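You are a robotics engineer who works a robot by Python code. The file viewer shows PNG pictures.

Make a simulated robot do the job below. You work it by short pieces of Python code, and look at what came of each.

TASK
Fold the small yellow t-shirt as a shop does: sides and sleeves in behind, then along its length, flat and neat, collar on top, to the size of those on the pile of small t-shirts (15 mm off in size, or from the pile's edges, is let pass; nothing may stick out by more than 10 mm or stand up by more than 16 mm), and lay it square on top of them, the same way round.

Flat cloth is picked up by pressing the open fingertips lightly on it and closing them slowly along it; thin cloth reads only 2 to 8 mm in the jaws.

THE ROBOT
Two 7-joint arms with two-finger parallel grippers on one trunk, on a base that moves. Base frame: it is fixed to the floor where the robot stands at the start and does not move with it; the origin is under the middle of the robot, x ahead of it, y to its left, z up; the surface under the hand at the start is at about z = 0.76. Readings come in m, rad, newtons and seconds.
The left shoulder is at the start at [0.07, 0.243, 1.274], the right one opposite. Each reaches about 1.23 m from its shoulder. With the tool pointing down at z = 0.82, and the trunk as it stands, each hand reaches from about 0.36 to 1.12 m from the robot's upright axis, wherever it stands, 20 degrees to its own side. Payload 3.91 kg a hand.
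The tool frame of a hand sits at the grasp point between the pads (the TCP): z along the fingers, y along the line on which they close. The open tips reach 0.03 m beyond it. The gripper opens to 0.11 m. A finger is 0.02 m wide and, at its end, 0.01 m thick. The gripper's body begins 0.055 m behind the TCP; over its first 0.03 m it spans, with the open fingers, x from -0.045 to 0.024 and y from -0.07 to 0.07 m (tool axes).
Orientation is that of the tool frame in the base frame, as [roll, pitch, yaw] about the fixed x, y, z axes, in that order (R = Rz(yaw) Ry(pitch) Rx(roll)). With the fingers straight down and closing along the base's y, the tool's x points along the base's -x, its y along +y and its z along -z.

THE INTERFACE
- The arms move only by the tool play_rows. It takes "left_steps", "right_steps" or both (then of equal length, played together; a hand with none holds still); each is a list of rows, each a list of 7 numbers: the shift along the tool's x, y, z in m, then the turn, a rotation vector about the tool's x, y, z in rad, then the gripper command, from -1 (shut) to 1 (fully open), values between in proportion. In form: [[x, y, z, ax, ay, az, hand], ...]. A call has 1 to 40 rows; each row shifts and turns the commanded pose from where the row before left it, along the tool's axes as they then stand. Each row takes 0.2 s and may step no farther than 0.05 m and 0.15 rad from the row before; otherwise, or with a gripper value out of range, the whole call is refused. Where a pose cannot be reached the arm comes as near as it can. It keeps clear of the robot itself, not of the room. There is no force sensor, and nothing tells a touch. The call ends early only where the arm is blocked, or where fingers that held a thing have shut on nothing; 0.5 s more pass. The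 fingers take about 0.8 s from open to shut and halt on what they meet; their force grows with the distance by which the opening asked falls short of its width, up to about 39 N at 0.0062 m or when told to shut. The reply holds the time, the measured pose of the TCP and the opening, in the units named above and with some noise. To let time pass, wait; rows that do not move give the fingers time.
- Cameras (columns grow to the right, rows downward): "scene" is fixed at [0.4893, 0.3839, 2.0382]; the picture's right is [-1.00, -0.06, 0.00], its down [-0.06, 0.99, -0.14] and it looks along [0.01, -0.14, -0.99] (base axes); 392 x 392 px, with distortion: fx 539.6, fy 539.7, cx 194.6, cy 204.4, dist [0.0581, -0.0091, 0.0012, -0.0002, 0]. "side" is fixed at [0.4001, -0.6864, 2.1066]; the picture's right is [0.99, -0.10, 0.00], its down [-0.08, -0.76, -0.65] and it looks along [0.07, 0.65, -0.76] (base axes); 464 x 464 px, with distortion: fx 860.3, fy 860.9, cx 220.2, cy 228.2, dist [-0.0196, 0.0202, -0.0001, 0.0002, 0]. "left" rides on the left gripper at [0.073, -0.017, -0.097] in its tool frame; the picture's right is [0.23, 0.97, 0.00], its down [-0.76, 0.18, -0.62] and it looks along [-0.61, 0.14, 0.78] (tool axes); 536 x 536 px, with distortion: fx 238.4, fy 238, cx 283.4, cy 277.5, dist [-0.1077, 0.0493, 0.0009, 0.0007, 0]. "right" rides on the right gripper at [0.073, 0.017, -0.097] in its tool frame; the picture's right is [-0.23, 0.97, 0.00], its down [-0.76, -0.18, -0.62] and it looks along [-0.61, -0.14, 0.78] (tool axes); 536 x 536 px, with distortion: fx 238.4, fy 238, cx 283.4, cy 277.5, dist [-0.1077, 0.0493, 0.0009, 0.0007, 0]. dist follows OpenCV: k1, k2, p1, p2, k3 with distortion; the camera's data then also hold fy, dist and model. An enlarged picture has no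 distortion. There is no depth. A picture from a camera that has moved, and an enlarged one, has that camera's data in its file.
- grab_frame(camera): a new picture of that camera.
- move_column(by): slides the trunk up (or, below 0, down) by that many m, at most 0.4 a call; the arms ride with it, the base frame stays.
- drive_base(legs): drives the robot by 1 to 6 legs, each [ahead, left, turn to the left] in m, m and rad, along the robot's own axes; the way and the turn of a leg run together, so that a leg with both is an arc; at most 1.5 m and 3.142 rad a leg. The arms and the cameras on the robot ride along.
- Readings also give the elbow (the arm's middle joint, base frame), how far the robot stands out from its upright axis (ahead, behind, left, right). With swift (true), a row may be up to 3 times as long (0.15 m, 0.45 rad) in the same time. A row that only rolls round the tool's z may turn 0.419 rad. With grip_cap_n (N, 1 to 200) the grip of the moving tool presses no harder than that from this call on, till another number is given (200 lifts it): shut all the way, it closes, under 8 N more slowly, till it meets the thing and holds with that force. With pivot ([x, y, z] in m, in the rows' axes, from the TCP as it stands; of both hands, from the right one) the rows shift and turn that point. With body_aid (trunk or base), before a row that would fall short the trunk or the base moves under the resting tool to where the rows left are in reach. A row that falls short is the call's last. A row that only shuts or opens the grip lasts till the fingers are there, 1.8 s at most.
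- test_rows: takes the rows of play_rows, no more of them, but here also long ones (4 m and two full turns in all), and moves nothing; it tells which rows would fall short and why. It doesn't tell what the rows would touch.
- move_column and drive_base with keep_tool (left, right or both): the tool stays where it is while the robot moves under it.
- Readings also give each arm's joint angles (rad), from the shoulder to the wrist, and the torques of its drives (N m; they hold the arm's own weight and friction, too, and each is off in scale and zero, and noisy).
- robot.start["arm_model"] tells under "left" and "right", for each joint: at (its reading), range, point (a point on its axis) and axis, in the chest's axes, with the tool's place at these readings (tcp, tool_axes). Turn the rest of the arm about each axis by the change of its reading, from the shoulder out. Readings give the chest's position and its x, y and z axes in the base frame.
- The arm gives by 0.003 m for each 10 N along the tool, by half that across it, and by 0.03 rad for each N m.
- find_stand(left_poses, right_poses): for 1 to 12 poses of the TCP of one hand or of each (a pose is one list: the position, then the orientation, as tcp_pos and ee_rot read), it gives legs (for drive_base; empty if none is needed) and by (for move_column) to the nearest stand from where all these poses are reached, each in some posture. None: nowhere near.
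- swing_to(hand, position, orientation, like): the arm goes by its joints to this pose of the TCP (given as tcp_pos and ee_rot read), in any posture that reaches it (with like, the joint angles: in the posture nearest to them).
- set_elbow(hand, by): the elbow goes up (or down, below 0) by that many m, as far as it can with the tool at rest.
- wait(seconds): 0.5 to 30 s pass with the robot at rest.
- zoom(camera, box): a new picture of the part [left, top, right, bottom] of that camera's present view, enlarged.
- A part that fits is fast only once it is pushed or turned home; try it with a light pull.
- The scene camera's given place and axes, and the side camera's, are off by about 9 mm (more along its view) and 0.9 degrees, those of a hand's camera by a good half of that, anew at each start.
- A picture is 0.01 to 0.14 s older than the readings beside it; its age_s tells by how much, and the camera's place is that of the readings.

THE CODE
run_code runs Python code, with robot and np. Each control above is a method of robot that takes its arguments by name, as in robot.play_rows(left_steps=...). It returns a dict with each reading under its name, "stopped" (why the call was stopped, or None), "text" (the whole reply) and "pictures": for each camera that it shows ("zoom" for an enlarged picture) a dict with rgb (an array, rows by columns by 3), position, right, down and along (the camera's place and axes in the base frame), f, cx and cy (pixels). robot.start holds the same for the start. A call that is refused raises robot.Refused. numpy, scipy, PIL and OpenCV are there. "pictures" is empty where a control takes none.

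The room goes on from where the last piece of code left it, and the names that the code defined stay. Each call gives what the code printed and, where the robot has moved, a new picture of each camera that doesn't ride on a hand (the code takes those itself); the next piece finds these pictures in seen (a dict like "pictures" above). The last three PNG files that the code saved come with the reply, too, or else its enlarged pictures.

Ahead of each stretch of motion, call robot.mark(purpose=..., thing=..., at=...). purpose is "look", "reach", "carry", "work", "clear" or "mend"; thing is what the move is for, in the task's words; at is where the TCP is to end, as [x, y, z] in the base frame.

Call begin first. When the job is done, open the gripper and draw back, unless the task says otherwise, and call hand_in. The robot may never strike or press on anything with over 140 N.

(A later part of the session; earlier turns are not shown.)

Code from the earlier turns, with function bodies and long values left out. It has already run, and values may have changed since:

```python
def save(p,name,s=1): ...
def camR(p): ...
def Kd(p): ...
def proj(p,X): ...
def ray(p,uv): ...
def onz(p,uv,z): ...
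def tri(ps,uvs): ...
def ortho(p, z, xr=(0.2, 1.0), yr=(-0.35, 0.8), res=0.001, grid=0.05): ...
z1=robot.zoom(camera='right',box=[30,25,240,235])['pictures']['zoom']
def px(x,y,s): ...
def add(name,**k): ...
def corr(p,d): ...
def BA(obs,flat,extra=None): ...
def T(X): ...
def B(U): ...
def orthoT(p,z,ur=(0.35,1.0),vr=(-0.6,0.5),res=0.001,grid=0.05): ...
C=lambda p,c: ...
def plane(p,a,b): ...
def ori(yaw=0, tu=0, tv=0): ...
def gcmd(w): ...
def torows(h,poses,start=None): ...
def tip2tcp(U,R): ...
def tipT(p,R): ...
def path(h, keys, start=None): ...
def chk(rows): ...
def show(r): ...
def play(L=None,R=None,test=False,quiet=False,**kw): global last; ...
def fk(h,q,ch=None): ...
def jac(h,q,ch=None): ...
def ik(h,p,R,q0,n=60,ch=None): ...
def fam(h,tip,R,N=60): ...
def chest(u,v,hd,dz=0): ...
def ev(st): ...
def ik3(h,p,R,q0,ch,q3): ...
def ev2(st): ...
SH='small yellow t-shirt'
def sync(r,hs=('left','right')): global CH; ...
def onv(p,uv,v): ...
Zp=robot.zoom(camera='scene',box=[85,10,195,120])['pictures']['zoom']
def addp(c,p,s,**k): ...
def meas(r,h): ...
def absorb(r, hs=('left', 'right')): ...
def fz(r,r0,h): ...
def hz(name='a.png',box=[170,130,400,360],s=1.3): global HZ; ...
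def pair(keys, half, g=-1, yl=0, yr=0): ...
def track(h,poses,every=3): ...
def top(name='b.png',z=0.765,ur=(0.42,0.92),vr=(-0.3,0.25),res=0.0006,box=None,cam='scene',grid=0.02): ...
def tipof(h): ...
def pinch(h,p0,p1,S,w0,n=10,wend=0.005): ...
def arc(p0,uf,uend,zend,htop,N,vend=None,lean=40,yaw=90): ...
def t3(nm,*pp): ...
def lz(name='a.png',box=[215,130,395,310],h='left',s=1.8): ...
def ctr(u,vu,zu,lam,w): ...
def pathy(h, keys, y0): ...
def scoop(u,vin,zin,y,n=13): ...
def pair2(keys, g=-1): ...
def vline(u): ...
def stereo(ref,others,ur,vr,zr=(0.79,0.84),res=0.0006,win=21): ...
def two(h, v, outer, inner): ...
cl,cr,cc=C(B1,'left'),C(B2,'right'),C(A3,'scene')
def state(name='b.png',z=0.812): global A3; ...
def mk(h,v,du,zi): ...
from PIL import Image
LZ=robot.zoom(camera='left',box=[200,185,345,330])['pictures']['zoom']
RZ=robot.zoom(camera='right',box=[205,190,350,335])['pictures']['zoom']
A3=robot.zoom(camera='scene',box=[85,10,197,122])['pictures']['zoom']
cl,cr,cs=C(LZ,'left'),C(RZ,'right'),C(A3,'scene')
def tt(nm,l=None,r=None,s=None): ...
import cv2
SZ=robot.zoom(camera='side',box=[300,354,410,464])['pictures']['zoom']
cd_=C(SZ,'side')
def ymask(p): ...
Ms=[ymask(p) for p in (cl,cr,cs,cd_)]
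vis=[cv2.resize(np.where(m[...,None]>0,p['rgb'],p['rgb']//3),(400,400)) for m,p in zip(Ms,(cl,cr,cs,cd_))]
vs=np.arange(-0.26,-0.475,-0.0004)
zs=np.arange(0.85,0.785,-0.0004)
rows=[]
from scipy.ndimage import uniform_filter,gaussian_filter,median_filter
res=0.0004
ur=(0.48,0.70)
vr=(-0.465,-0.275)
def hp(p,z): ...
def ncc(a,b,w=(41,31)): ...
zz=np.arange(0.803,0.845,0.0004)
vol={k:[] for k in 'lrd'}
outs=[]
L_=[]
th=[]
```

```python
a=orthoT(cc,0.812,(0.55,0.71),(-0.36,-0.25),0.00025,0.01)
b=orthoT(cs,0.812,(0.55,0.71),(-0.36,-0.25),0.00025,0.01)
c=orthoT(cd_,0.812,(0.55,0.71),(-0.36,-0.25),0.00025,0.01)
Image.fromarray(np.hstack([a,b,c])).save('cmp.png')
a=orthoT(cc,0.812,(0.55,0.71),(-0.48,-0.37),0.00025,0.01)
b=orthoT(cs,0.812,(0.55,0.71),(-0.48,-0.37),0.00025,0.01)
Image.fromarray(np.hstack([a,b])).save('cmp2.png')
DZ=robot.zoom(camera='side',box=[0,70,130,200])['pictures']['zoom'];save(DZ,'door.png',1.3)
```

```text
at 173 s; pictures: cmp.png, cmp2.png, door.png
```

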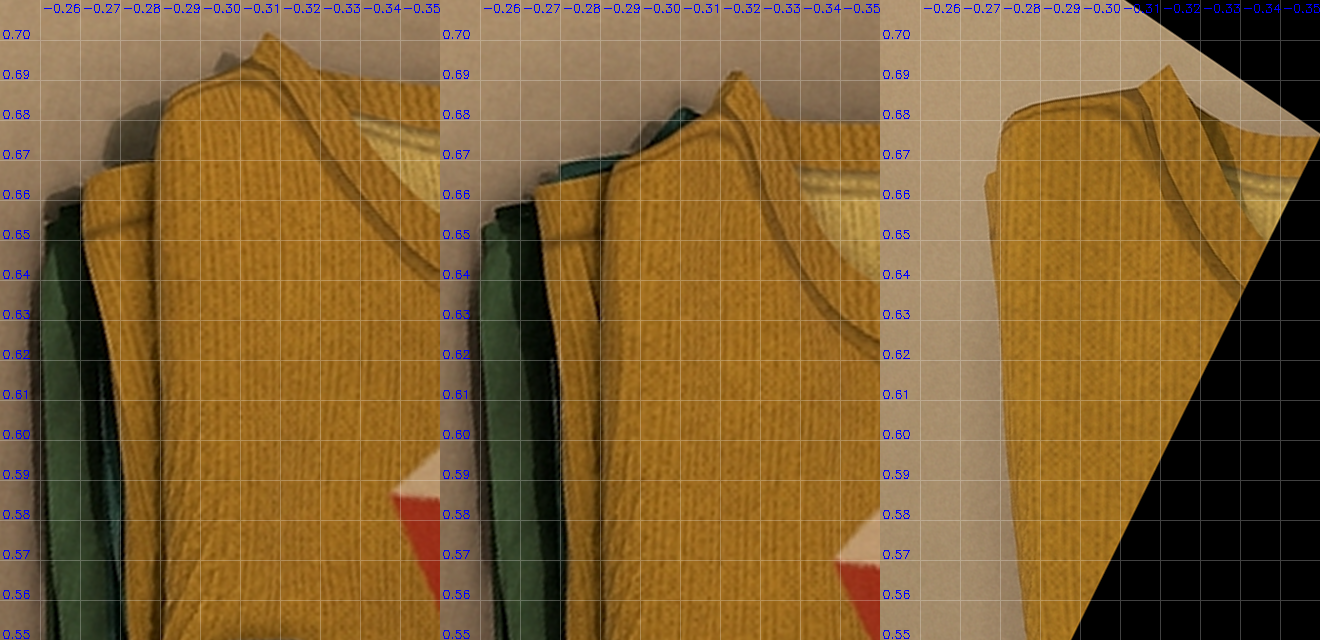

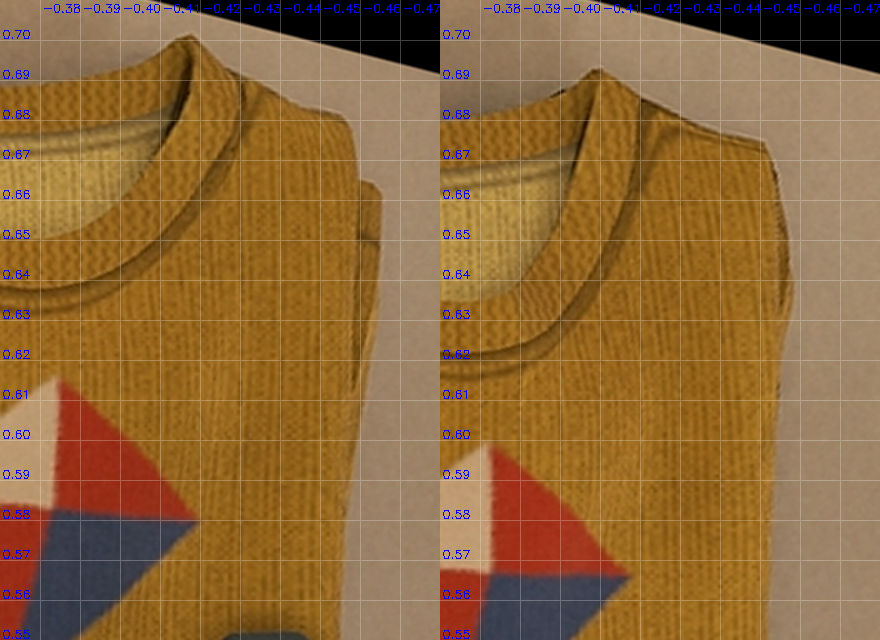

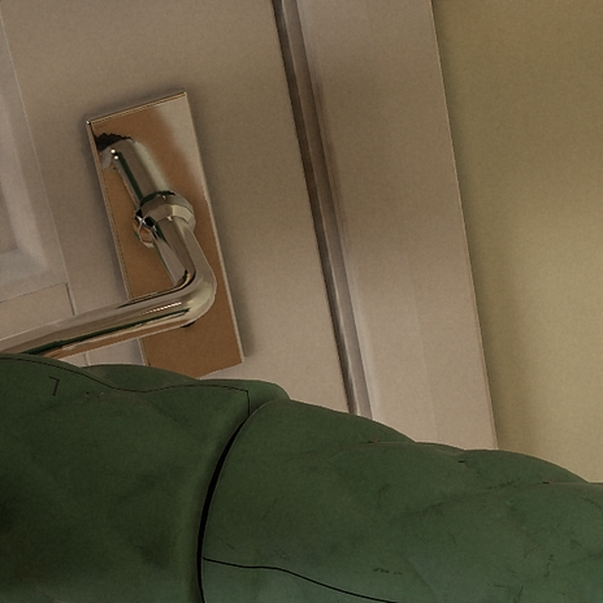

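```python
RZ0,LZ0,A30,SZ0=RZ,LZ,A3,SZ
g=gcmd(0.03);Rp=ori(-89,0,4)
L=path('left',[(4,(0.605,-0.215,0.876),ori(-89,0,19),gcmd(0.06)),(8,(0.635,-0.297,0.85),Rp,g),(10,(0.635,-0.298,0.829),Rp,g),(13,(0.635,-0.298,0.813),Rp,g),(15,(0.635,-0.298,0.813),Rp,g)])
r=play(L,None,test=True)
if not any('fall short' in k for k in r):
    robot.mark(purpose='work',thing=SH,at=[float(x) for x in L[-1][0]])
    r=play(L,None)
    RZ=robot.zoom(camera='right',box=[205,190,350,335])['pictures']['zoom'];save(RZ,'rz.png',2)
    SZ=robot.zoom(camera='side',box=[300,354,410,464])['pictures']['zoom'];save(SZ,'sz.png',1.5)
    LZ=robot.zoom(camera='left',box=[120,120,400,400])['pictures']['zoom'];save(LZ,'lz.png',1.7)
```

```text
{'left_steps': (15, np.float64(0.0315), np.float64(0.065))}
every row is in reach
{'left_steps': (15, np.float64(0.0315), np.float64(0.065))}
left tip [ 0.6351 -0.2982  0.8127] err [ 0.0002 -0.0001 -0.0003] rot err 0.0057 w 0.0302 elbow [0.3954 0.1626 1.033 ] 
   q [1.038, 0.524, -1.412, 1.92, 1.127, -1.541, -0.4] tau [59.68, 4.47, 14.43, 9.17, -0.09, 0.31, 0.04]
right tip [ 0.5485 -0.6101  0.8904] err [-0.0014 -0.0001  0.0004] rot err 0.0033 w 0.11 elbow [ 0.279 -1.137  1.17 ] 
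   q [0.241, 1.398, -0.625, 2.354, 1.463, -0.976, -0.614] tau [18.3, 33.75, 12.62, 8.06, 0.14, 0.53, -0.07]
t 177.0 stopped None chest [0.153, -0.3764, 1.2738]
at 177 s; pictures: scene, side, rz.png, sz.png, lz.png
```

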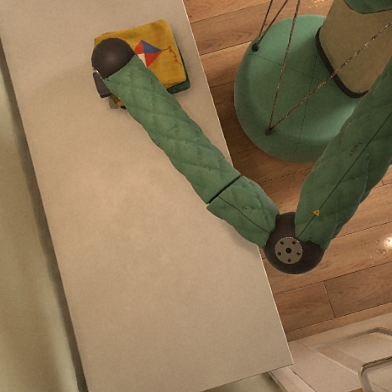

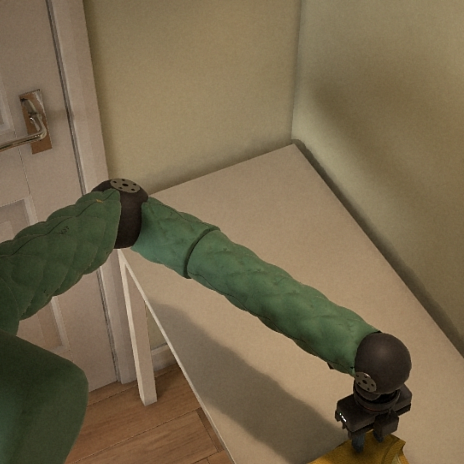

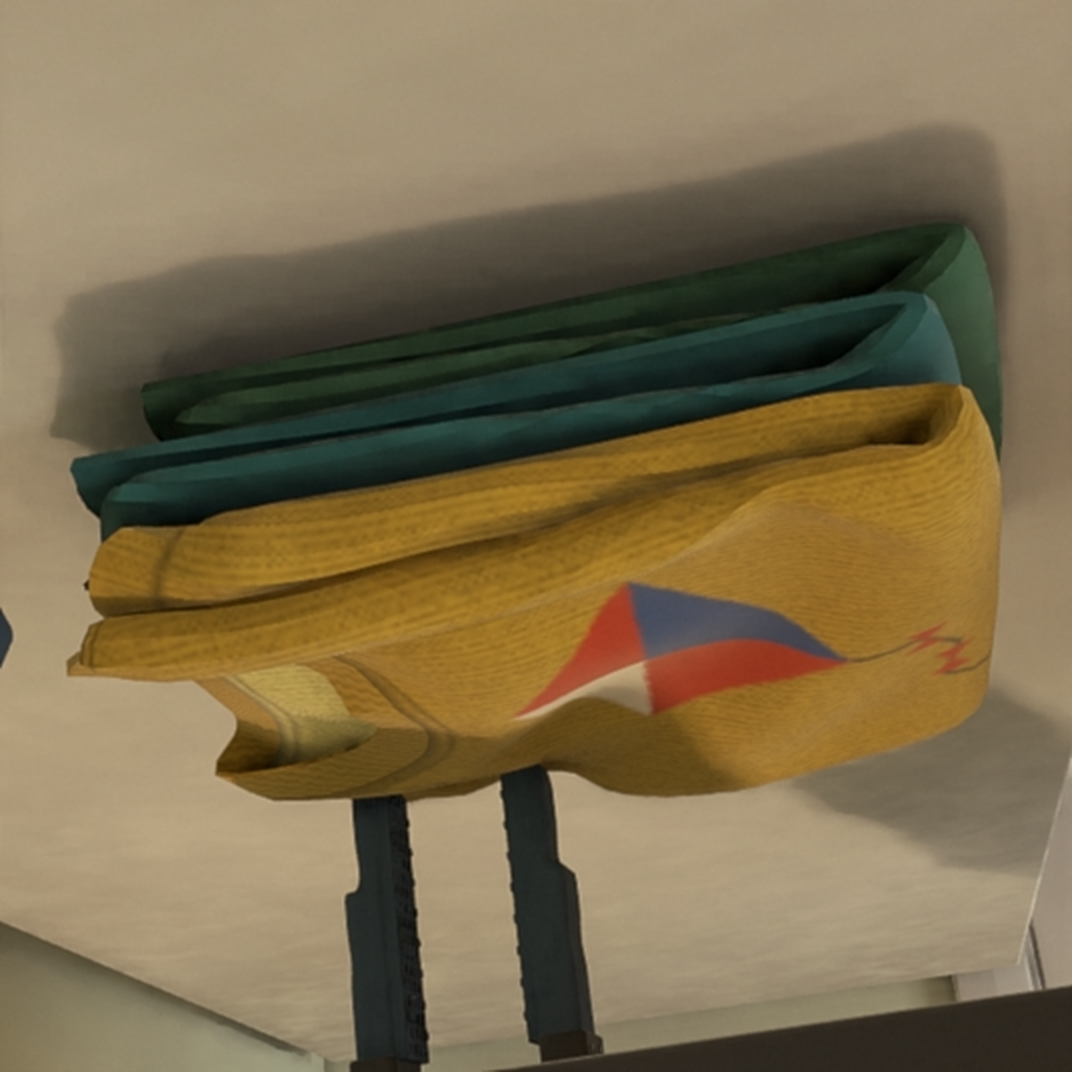

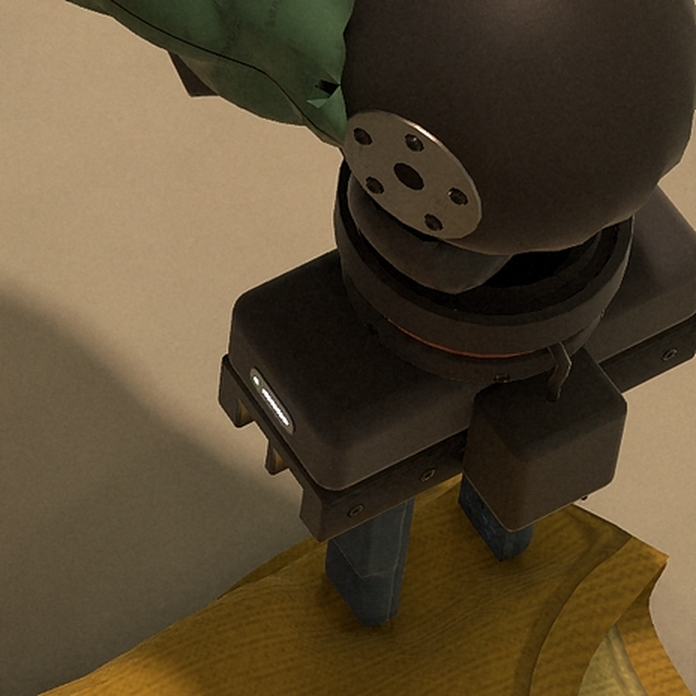

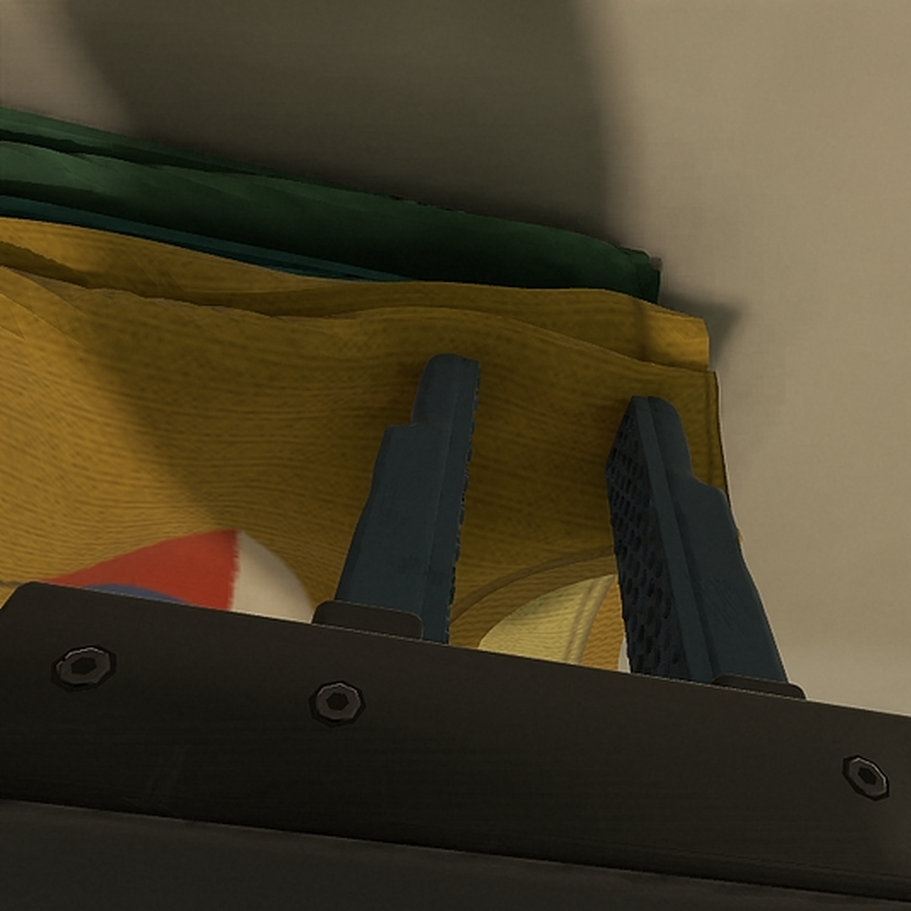

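```python
L=path('left',[(3,(0.635,-0.298,0.835),Rp,g),(6,(0.63,-0.262,0.856),ori(-89,0,10),g)])
robot.mark(purpose='clear',thing=SH,at=[float(x) for x in L[-1][0]])
r=play(L,None)
RZ=robot.zoom(camera='right',box=[205,190,350,335])['pictures']['zoom']
SZ=robot.zoom(camera='side',box=[300,354,410,464])['pictures']['zoom']
LZ=robot.zoom(camera='left',box=[120,120,400,400])['pictures']['zoom'];save(LZ,'lz.png',1.7)
def outline(a,b):
    m=ymask(a);im=cv2.resize(b['rgb'],None,fx=2,fy=2,interpolation=cv2.INTER_CUBIC)
    c,_=cv2.findContours(cv2.resize(m*255,None,fx=2,fy=2)//128,cv2.RETR_EXTERNAL,cv2.CHAIN_APPROX_NONE);cv2.drawContours(im,c,-1,(255,0,255),1);return Image.fromarray(im)
outline(RZ0,RZ).save('rz.png');outline(SZ0,SZ).save('sz.png')
```

```text
{'left_steps': (6, np.float64(0.0197), np.float64(0.035))}
left tip [ 0.6311 -0.2621  0.8554] err [ 0.0012 -0.0001 -0.0006] rot err 0.0027 w 0.0302 elbow [0.3662 0.2051 1.048 ] 
   q [1.037, 0.623, -1.332, 1.983, 1.22, -1.501, -0.459] tau [57.9, 6.33, 15.14, 8.9, 0.05, 0.39, -0.04]
right tip [ 0.5484 -0.6104  0.8904] err [-0.0015 -0.0004  0.0004] rot err 0.0031 w 0.11 elbow [ 0.278  -1.1366  1.171 ] 
   q [0.241, 1.398, -0.625, 2.353, 1.464, -0.974, -0.616] tau [18.4, 35.31, 13.43, 7.63, 0.37, 0.66, -0.2]
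t 178.8 stopped None chest [0.1523, -0.3758, 1.2738]
at 179 s; pictures: scene, side, lz.png, rz.png, sz.png
```

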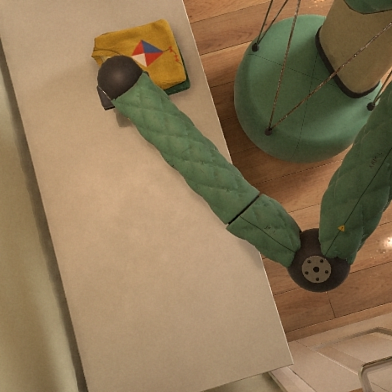

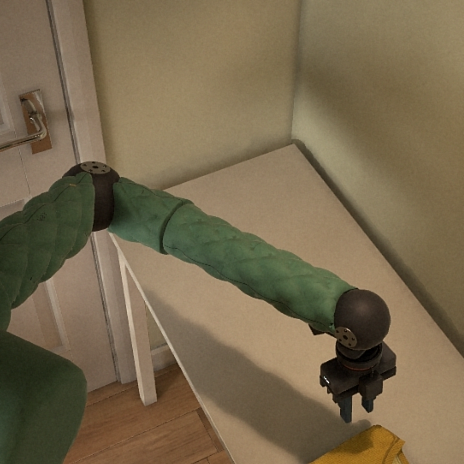

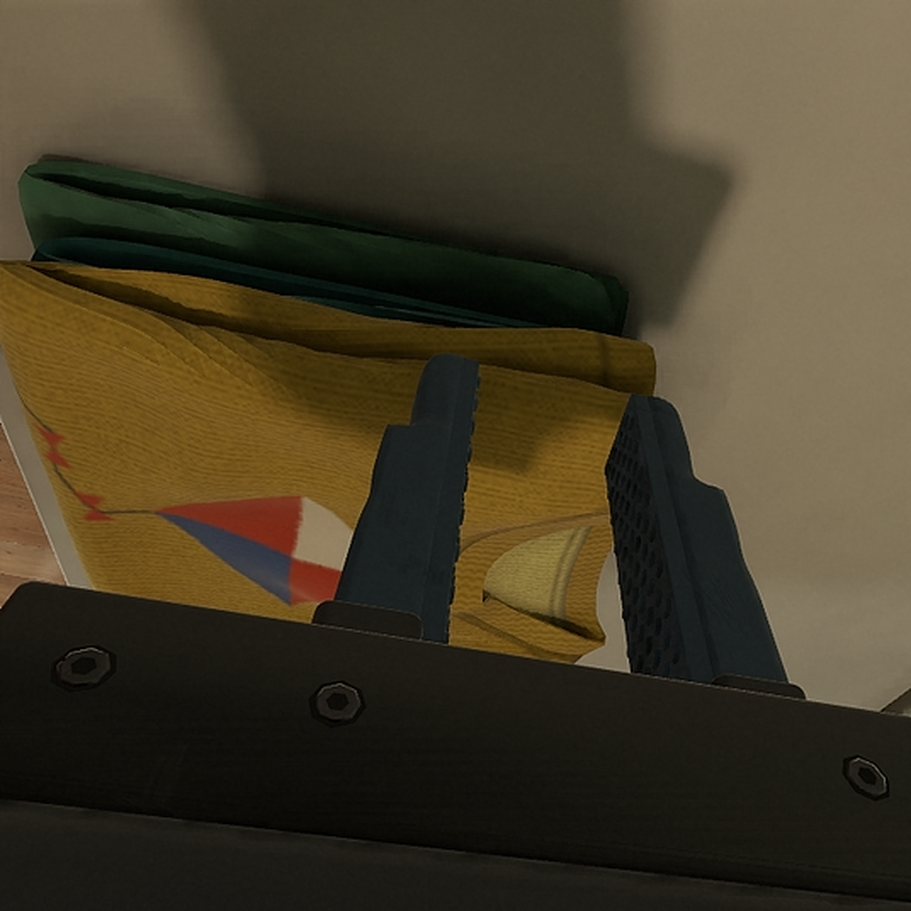

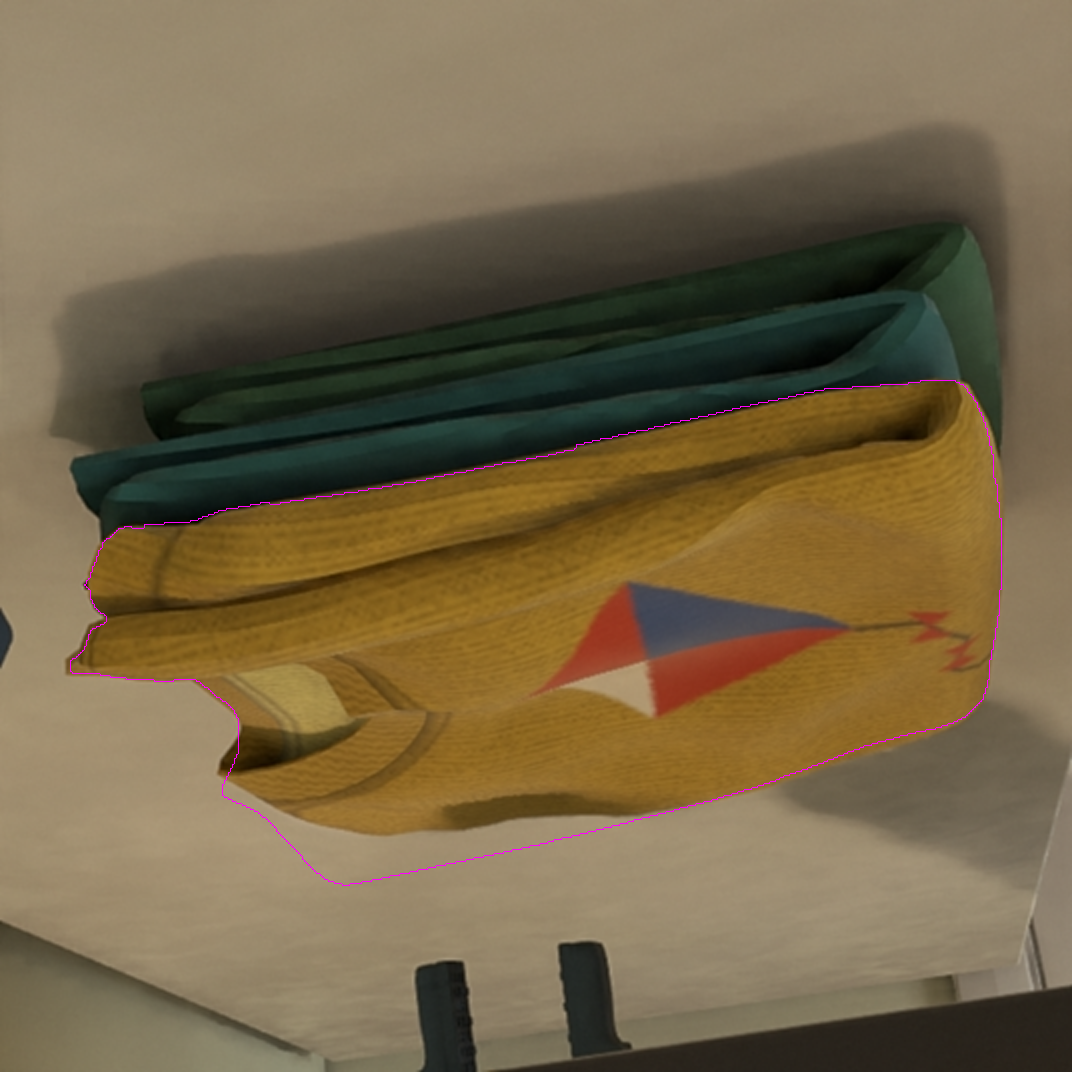

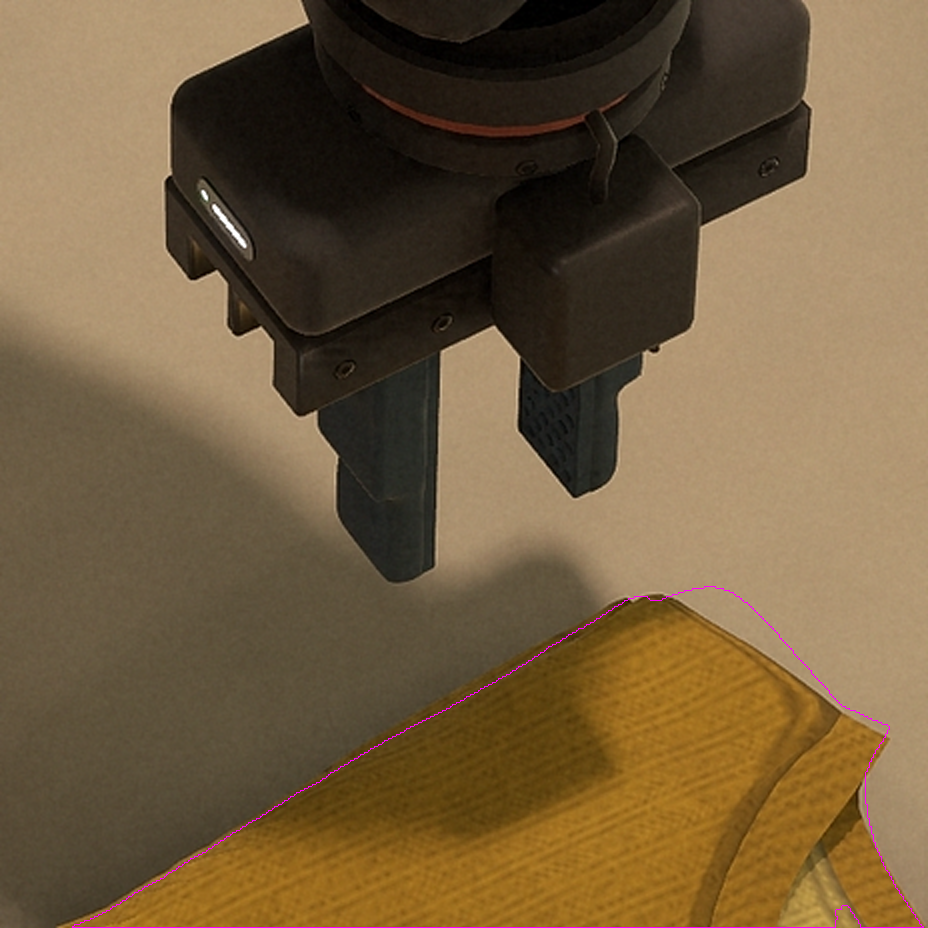

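```python
A3=robot.zoom(camera='scene',box=[85,10,197,122])['pictures']['zoom']
cl,cr,cs,cd_=C(LZ,'left'),C(RZ,'right'),C(A3,'scene'),C(SZ,'side')
ims=[orthoT(cl,0.803,(0.46,0.72),(-0.34,-0.24),0.0004,0.01),
     orthoT(cd_,0.806,(0.46,0.72),(-0.34,-0.24),0.0004,0.01),
     orthoT(cs,0.803,(0.46,0.72),(-0.34,-0.24),0.0004,0.01),
     orthoT(cs,0.81,(0.46,0.72),(-0.50,-0.40),0.0004,0.01)]
im=Image.fromarray(np.hstack(ims));im.resize((int(im.width*1.6),int(im.height*1.6)),Image.LANCZOS).save('o.png')
def ridge(p,v,us):
    m=ymask(p);out=[]
    for u in us:
        z=np.arange(0.85,0.80,-0.0002);uv=proj(p,B(np.stack([np.full_like(z,u),np.full_like(z,v),z],-1))).astype(np.float32)
        k=cv2.remap(m,uv[:,0][None],uv[:,1][None],cv2.INTER_NEAREST)[0]
        out.append(round(float(z[np.argmax(k>0)]),4) if k.any() else None)
    return out
us=[0.50,0.52,0.54,0.56,0.58,0.60,0.62,0.64,0.66]
print(ridge(C(RZ0,'right'),-0.30,us));print(ridge(cr,-0.30,us))
print('right ridge',ridge(C(LZ0,'left'),-0.438,us))
```

```text
[0.8204, 0.8224, 0.8266, 0.83, 0.8322, 0.834, 0.8358, 0.837, 0.8376]
[0.8202, 0.824, 0.8272, 0.83, 0.8304, 0.8288, 0.8266, 0.8262, 0.824]
right ridge [0.8258, 0.8248, 0.85, 0.8384, 0.8434, 0.8426, 0.843, 0.8318, 0.8304]
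at 179 s; pictures: o.png
```

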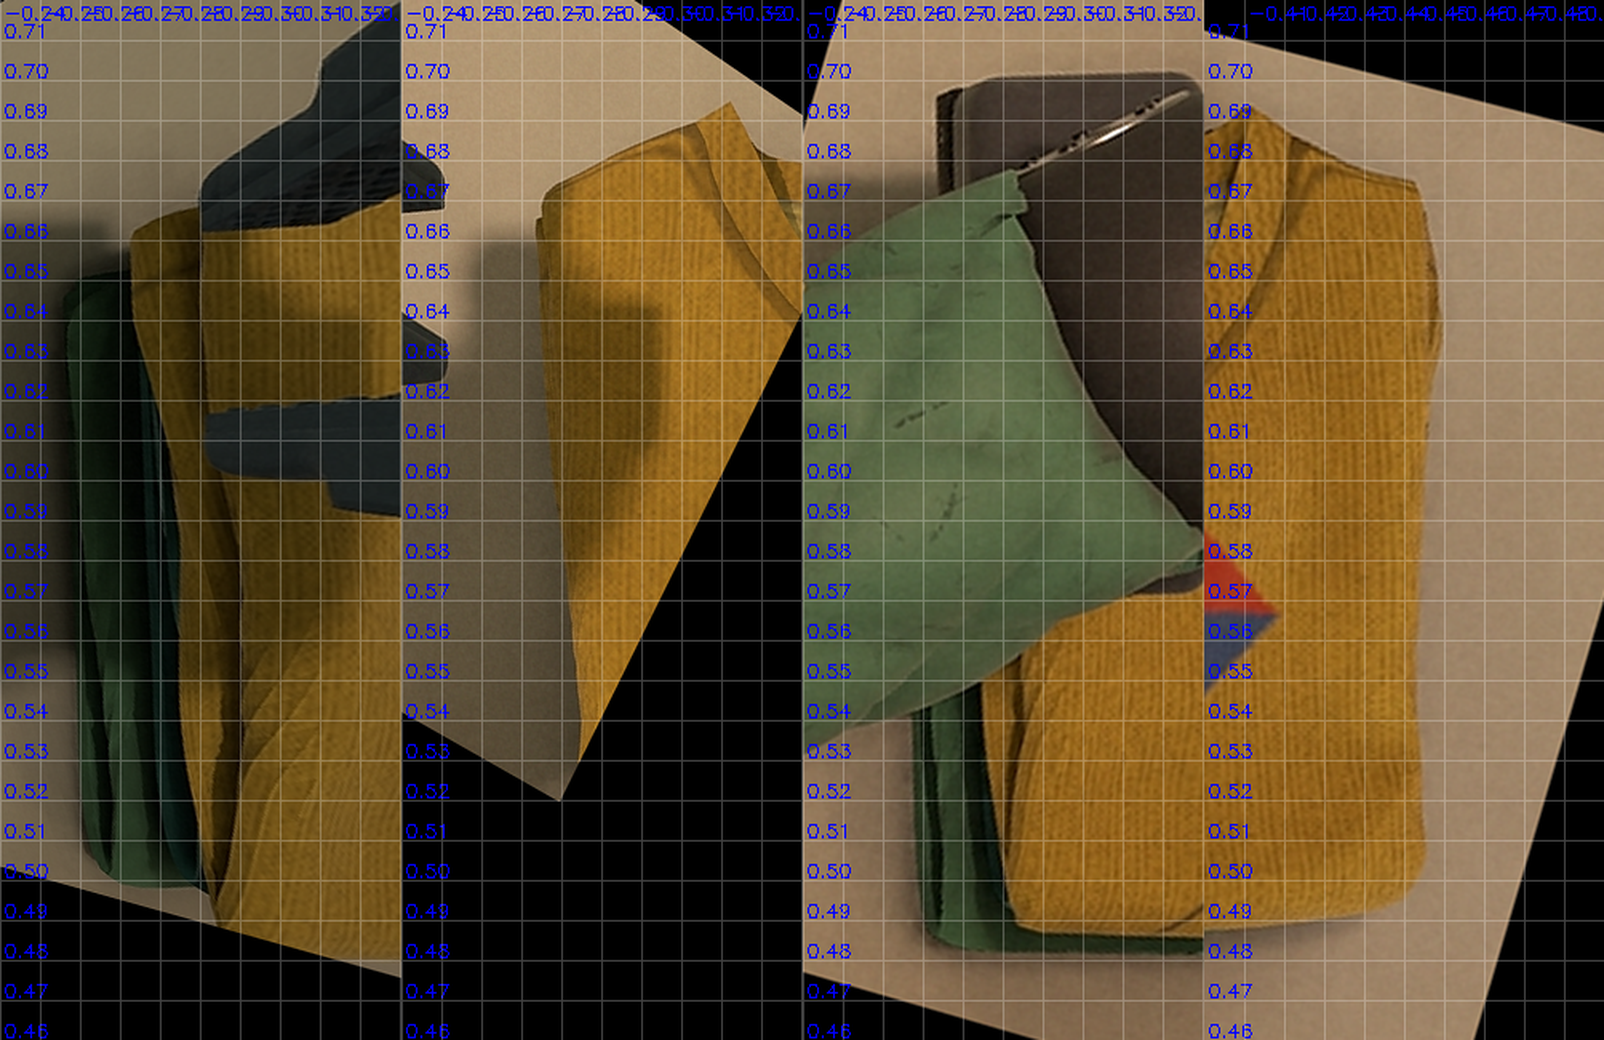

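```python
a=orthoT(C(Zp,'scene'),0.789,(0.46,0.72),(-0.48,-0.26),0.0004,0.01)
b=orthoT(C(z1,'right'),0.789,(0.46,0.72),(-0.48,-0.26),0.0004,0.01)
im=np.hstack([a,b]).astype(float)*1.5
im=Image.fromarray(np.clip(im,0,255).astype(np.uint8));im.resize((int(im.width*1.5),int(im.height*1.5)),Image.LANCZOS).save('o.png')
```

```text
at 179 s; pictures: o.png
```

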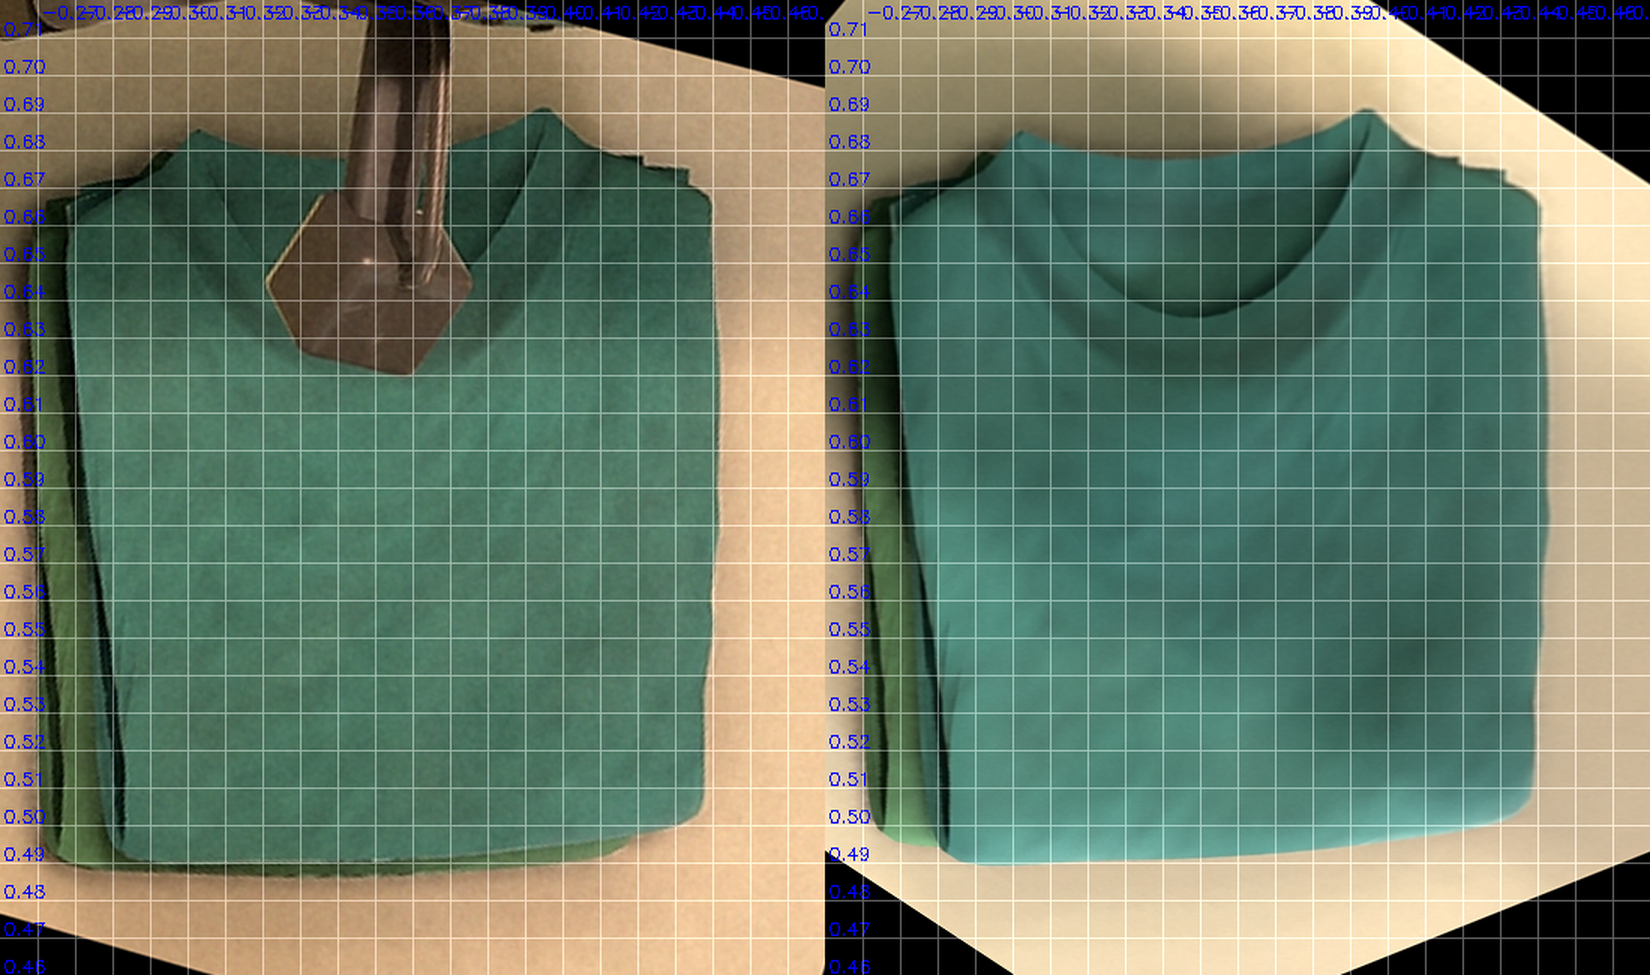

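```python
RZ1,LZ1,A31,SZ1=RZ,LZ,A3,SZ
g=gcmd(0.014);Rp=ori(-89,0,22)
L=path('left',[(3,(0.645,-0.246,0.825),ori(-89,0,18),gcmd(0.018)),(6,(0.650,-0.252,0.7965),Rp,g),(9,(0.650,-0.268,0.7962),Rp,g),(12,(0.650,-0.2808,0.7995),Rp,g),(13,(0.650,-0.2808,0.7995),Rp,g)])
r=play(L,None,test=True)
if not any('fall short' in k for k in r):
    robot.mark(purpose='work',thing=SH,at=[float(x) for x in L[-1][0]])
    r=play(L,None)
    RZ=robot.zoom(camera='right',box=[205,190,350,335])['pictures']['zoom'];outline(RZ1,RZ).save('rz.png')
    SZ=robot.zoom(camera='side',box=[300,354,410,464])['pictures']['zoom'];outline(SZ1,SZ).save('sz.png')
    LZ=robot.zoom(camera='left',box=[120,120,400,400])['pictures']['zoom'];save(LZ,'lz.png',1.7)
```

```text
{'left_steps': (13, np.float64(0.0158), np.float64(0.047))}
every row is in reach
{'left_steps': (13, np.float64(0.0158), np.float64(0.047))}
left tip [ 0.6505 -0.2815  0.7989] err [ 0.0007 -0.0006 -0.0006] rot err 0.0073 w 0.0122 elbow [0.3402 0.2008 1.008 ] 
   q [0.932, 0.623, -1.295, 1.881, 1.271, -1.285, -0.604] tau [58.7, 8.16, 15.25, 10.38, 0.09, 0.46, 0.14]
right tip [ 0.5486 -0.6101  0.8903] err [-0.0013 -0.0002  0.0003] rot err 0.0033 w 0.11 elbow [ 0.278  -1.1366  1.17  ] 
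   q [0.241, 1.398, -0.625, 2.354, 1.464, -0.976, -0.616] tau [18.01, 33.69, 12.12, 8.8, 0.19, 0.66, -0.18]
t 181.4 stopped None chest [0.1527, -0.376, 1.2731]
at 181 s; pictures: scene, side, rz.png, sz.png, lz.png
```

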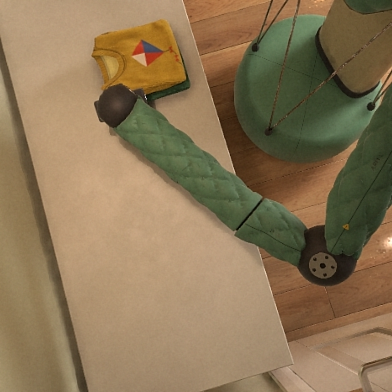

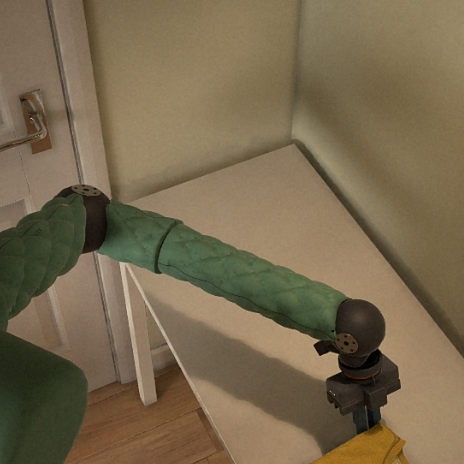

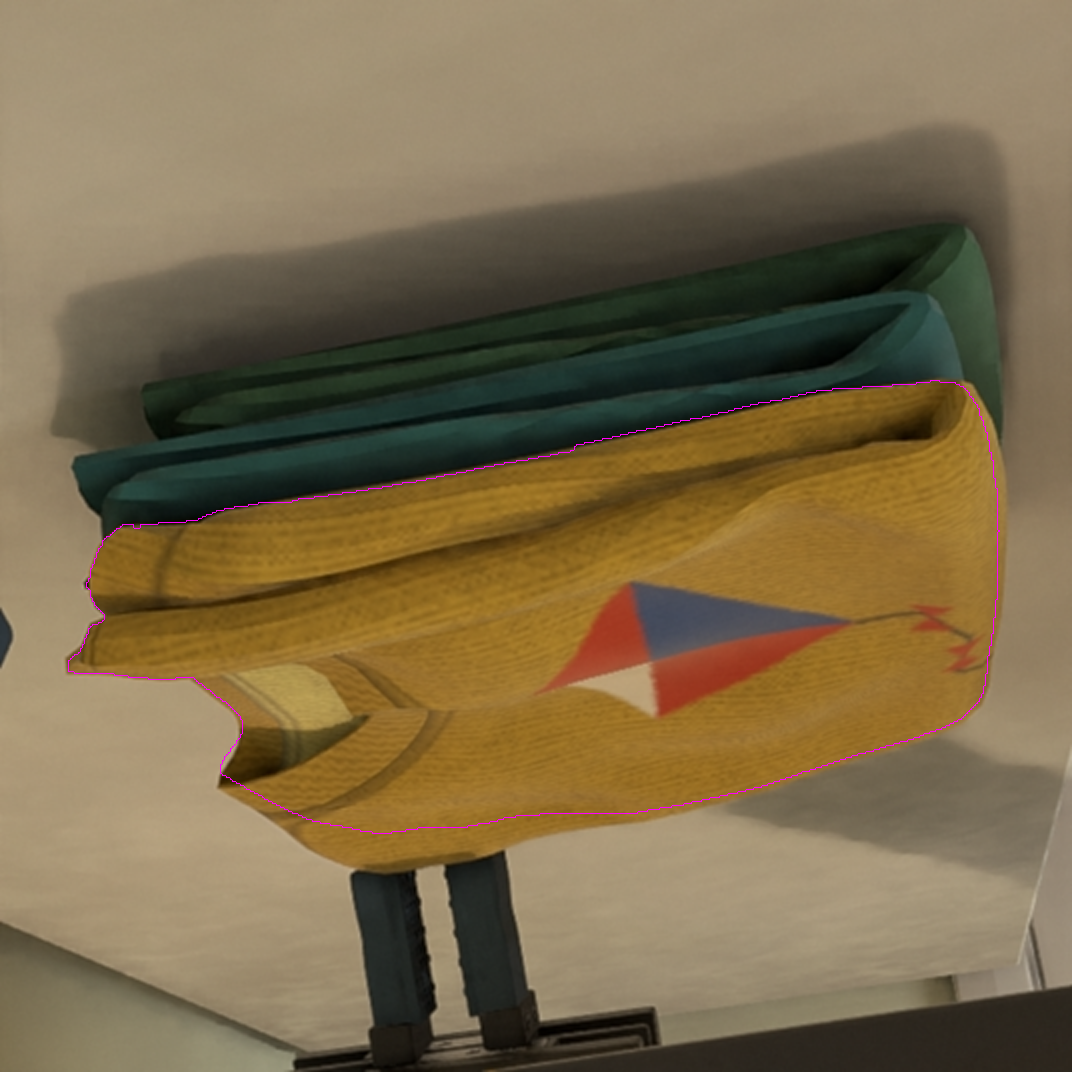

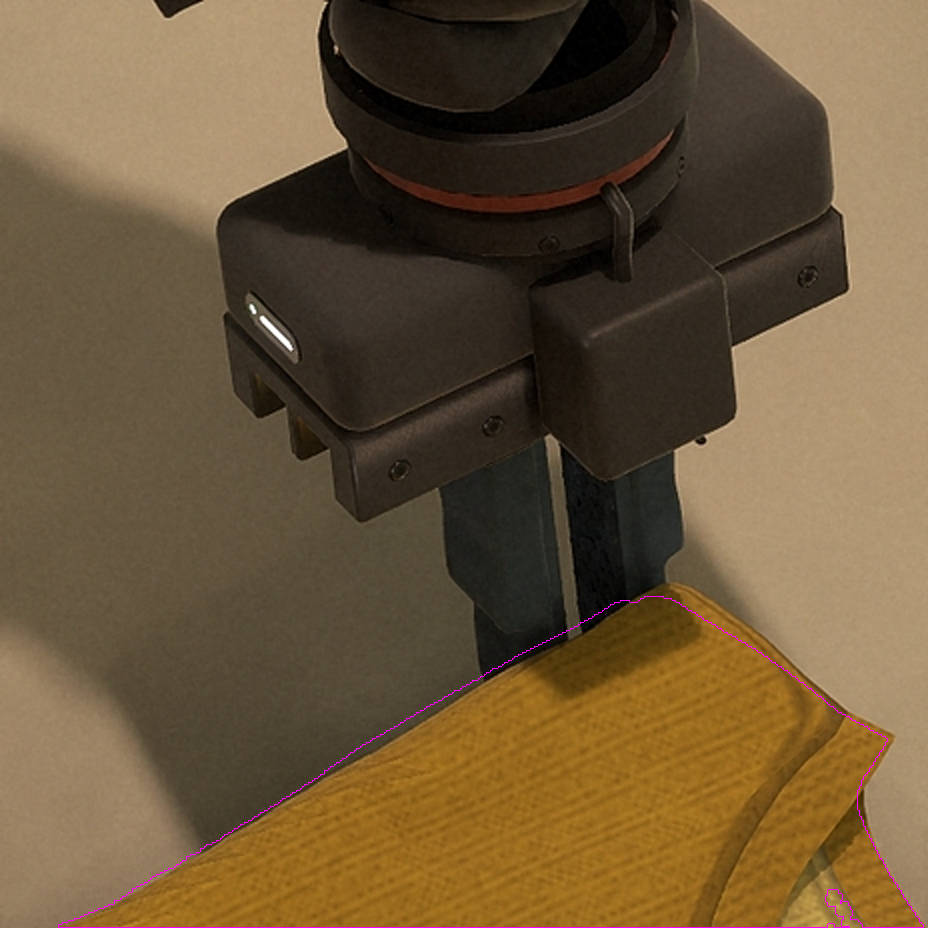

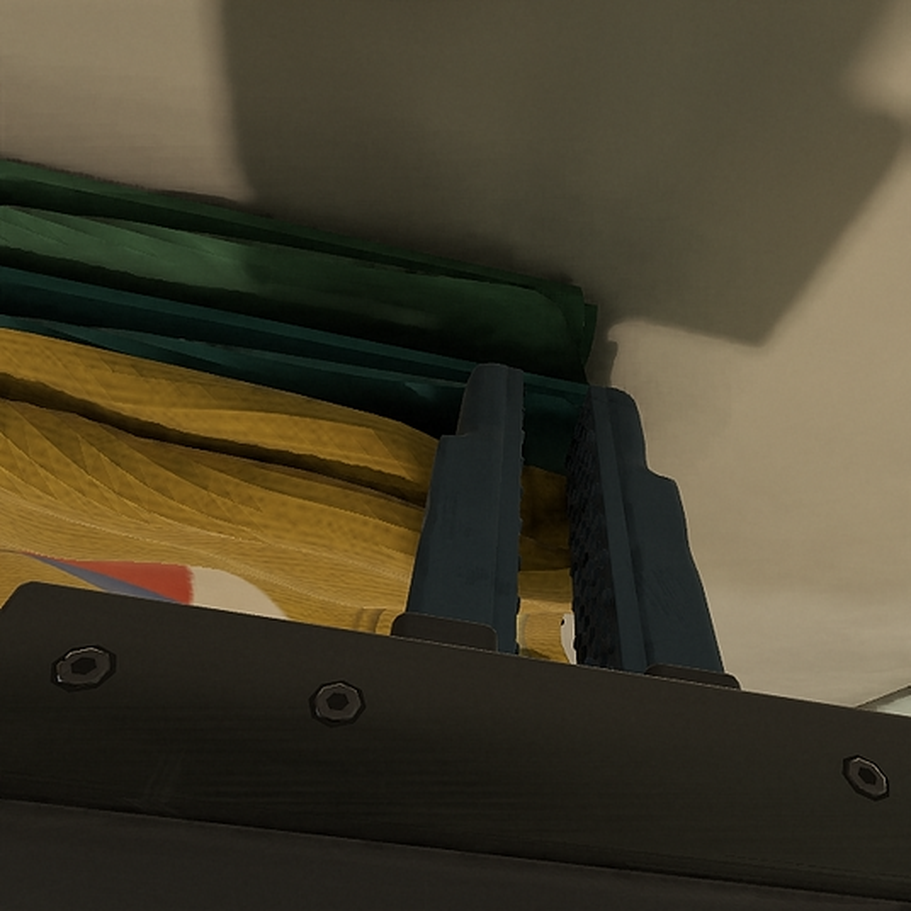

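```python
L=path('left',[(2,(0.650,-0.268,0.800),Rp,g),(6,(0.640,-0.225,0.825),ori(-89,0,24),gcmd(0.04))])
robot.mark(purpose='clear',thing=SH,at=[float(x) for x in L[-1][0]])
r=play(L,None)
RZ=robot.zoom(camera='right',box=[205,190,350,335])['pictures']['zoom'];outline(RZ1,RZ).save('rz.png')
SZ=robot.zoom(camera='side',box=[300,354,410,464])['pictures']['zoom']
LZ=robot.zoom(camera='left',box=[100,120,380,400])['pictures']['zoom'];save(LZ,'lz.png',1.7)
A3=robot.zoom(camera='scene',box=[85,10,197,122])['pictures']['zoom']
cl,cr,cs,cd_=C(LZ,'left'),C(RZ,'right'),C(A3,'scene'),C(SZ,'side')
ims=[orthoT(cs,0.804,(0.46,0.72),(-0.48,-0.25),0.0004,0.01),orthoT(cl,0.803,(0.46,0.72),(-0.34,-0.24),0.0004,0.01),
     orthoT(cd_,0.806,(0.46,0.72),(-0.34,-0.24),0.0004,0.01)]
im=Image.fromarray(np.hstack(ims));im.resize((int(im.width*1.5),int(im.height*1.5)),Image.LANCZOS).save('o.png')
print(ridge(C(RZ0,'right'),-0.30,us));print(ridge(C(RZ1,'right'),-0.30,us));print(ridge(cr,-0.30,us))
```

```text
{'left_steps': (6, np.float64(0.0167), np.float64(0.009))}
left tip [ 0.6405 -0.2246  0.824 ] err [ 0.0006  0.0003 -0.001 ] rot err 0.0038 w 0.0403 elbow [0.3052 0.2422 1.027 ] 
   q [0.927, 0.73, -1.248, 1.93, 1.346, -1.278, -0.672] tau [56.59, 10.88, 15.5, 10.04, 0.18, 0.41, -0.03]
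right tip [ 0.5483 -0.6101  0.8906] err [-0.0016 -0.0001  0.0006] rot err 0.0014 w 0.11 elbow [ 0.278  -1.1366  1.171 ] 
   q [0.241, 1.4, -0.625, 2.353, 1.466, -0.974, -0.618] tau [18.94, 35.08, 13.33, 8.43, 0.29, 0.65, -0.28]
t 183.0 stopped None chest [0.1517, -0.3754, 1.2731]
[0.8204, 0.8224, 0.8266, 0.83, 0.8322, 0.834, 0.8358, 0.837, 0.8376]
[0.8202, 0.824, 0.8272, 0.83, 0.8304, 0.8288, 0.8266, 0.8262, 0.824]
[0.8202, 0.824, 0.8272, 0.83, 0.831, 0.83, 0.8296, 0.8296, 0.8276]
at 183 s; pictures: scene, side, rz.png, lz.png, o.png
```

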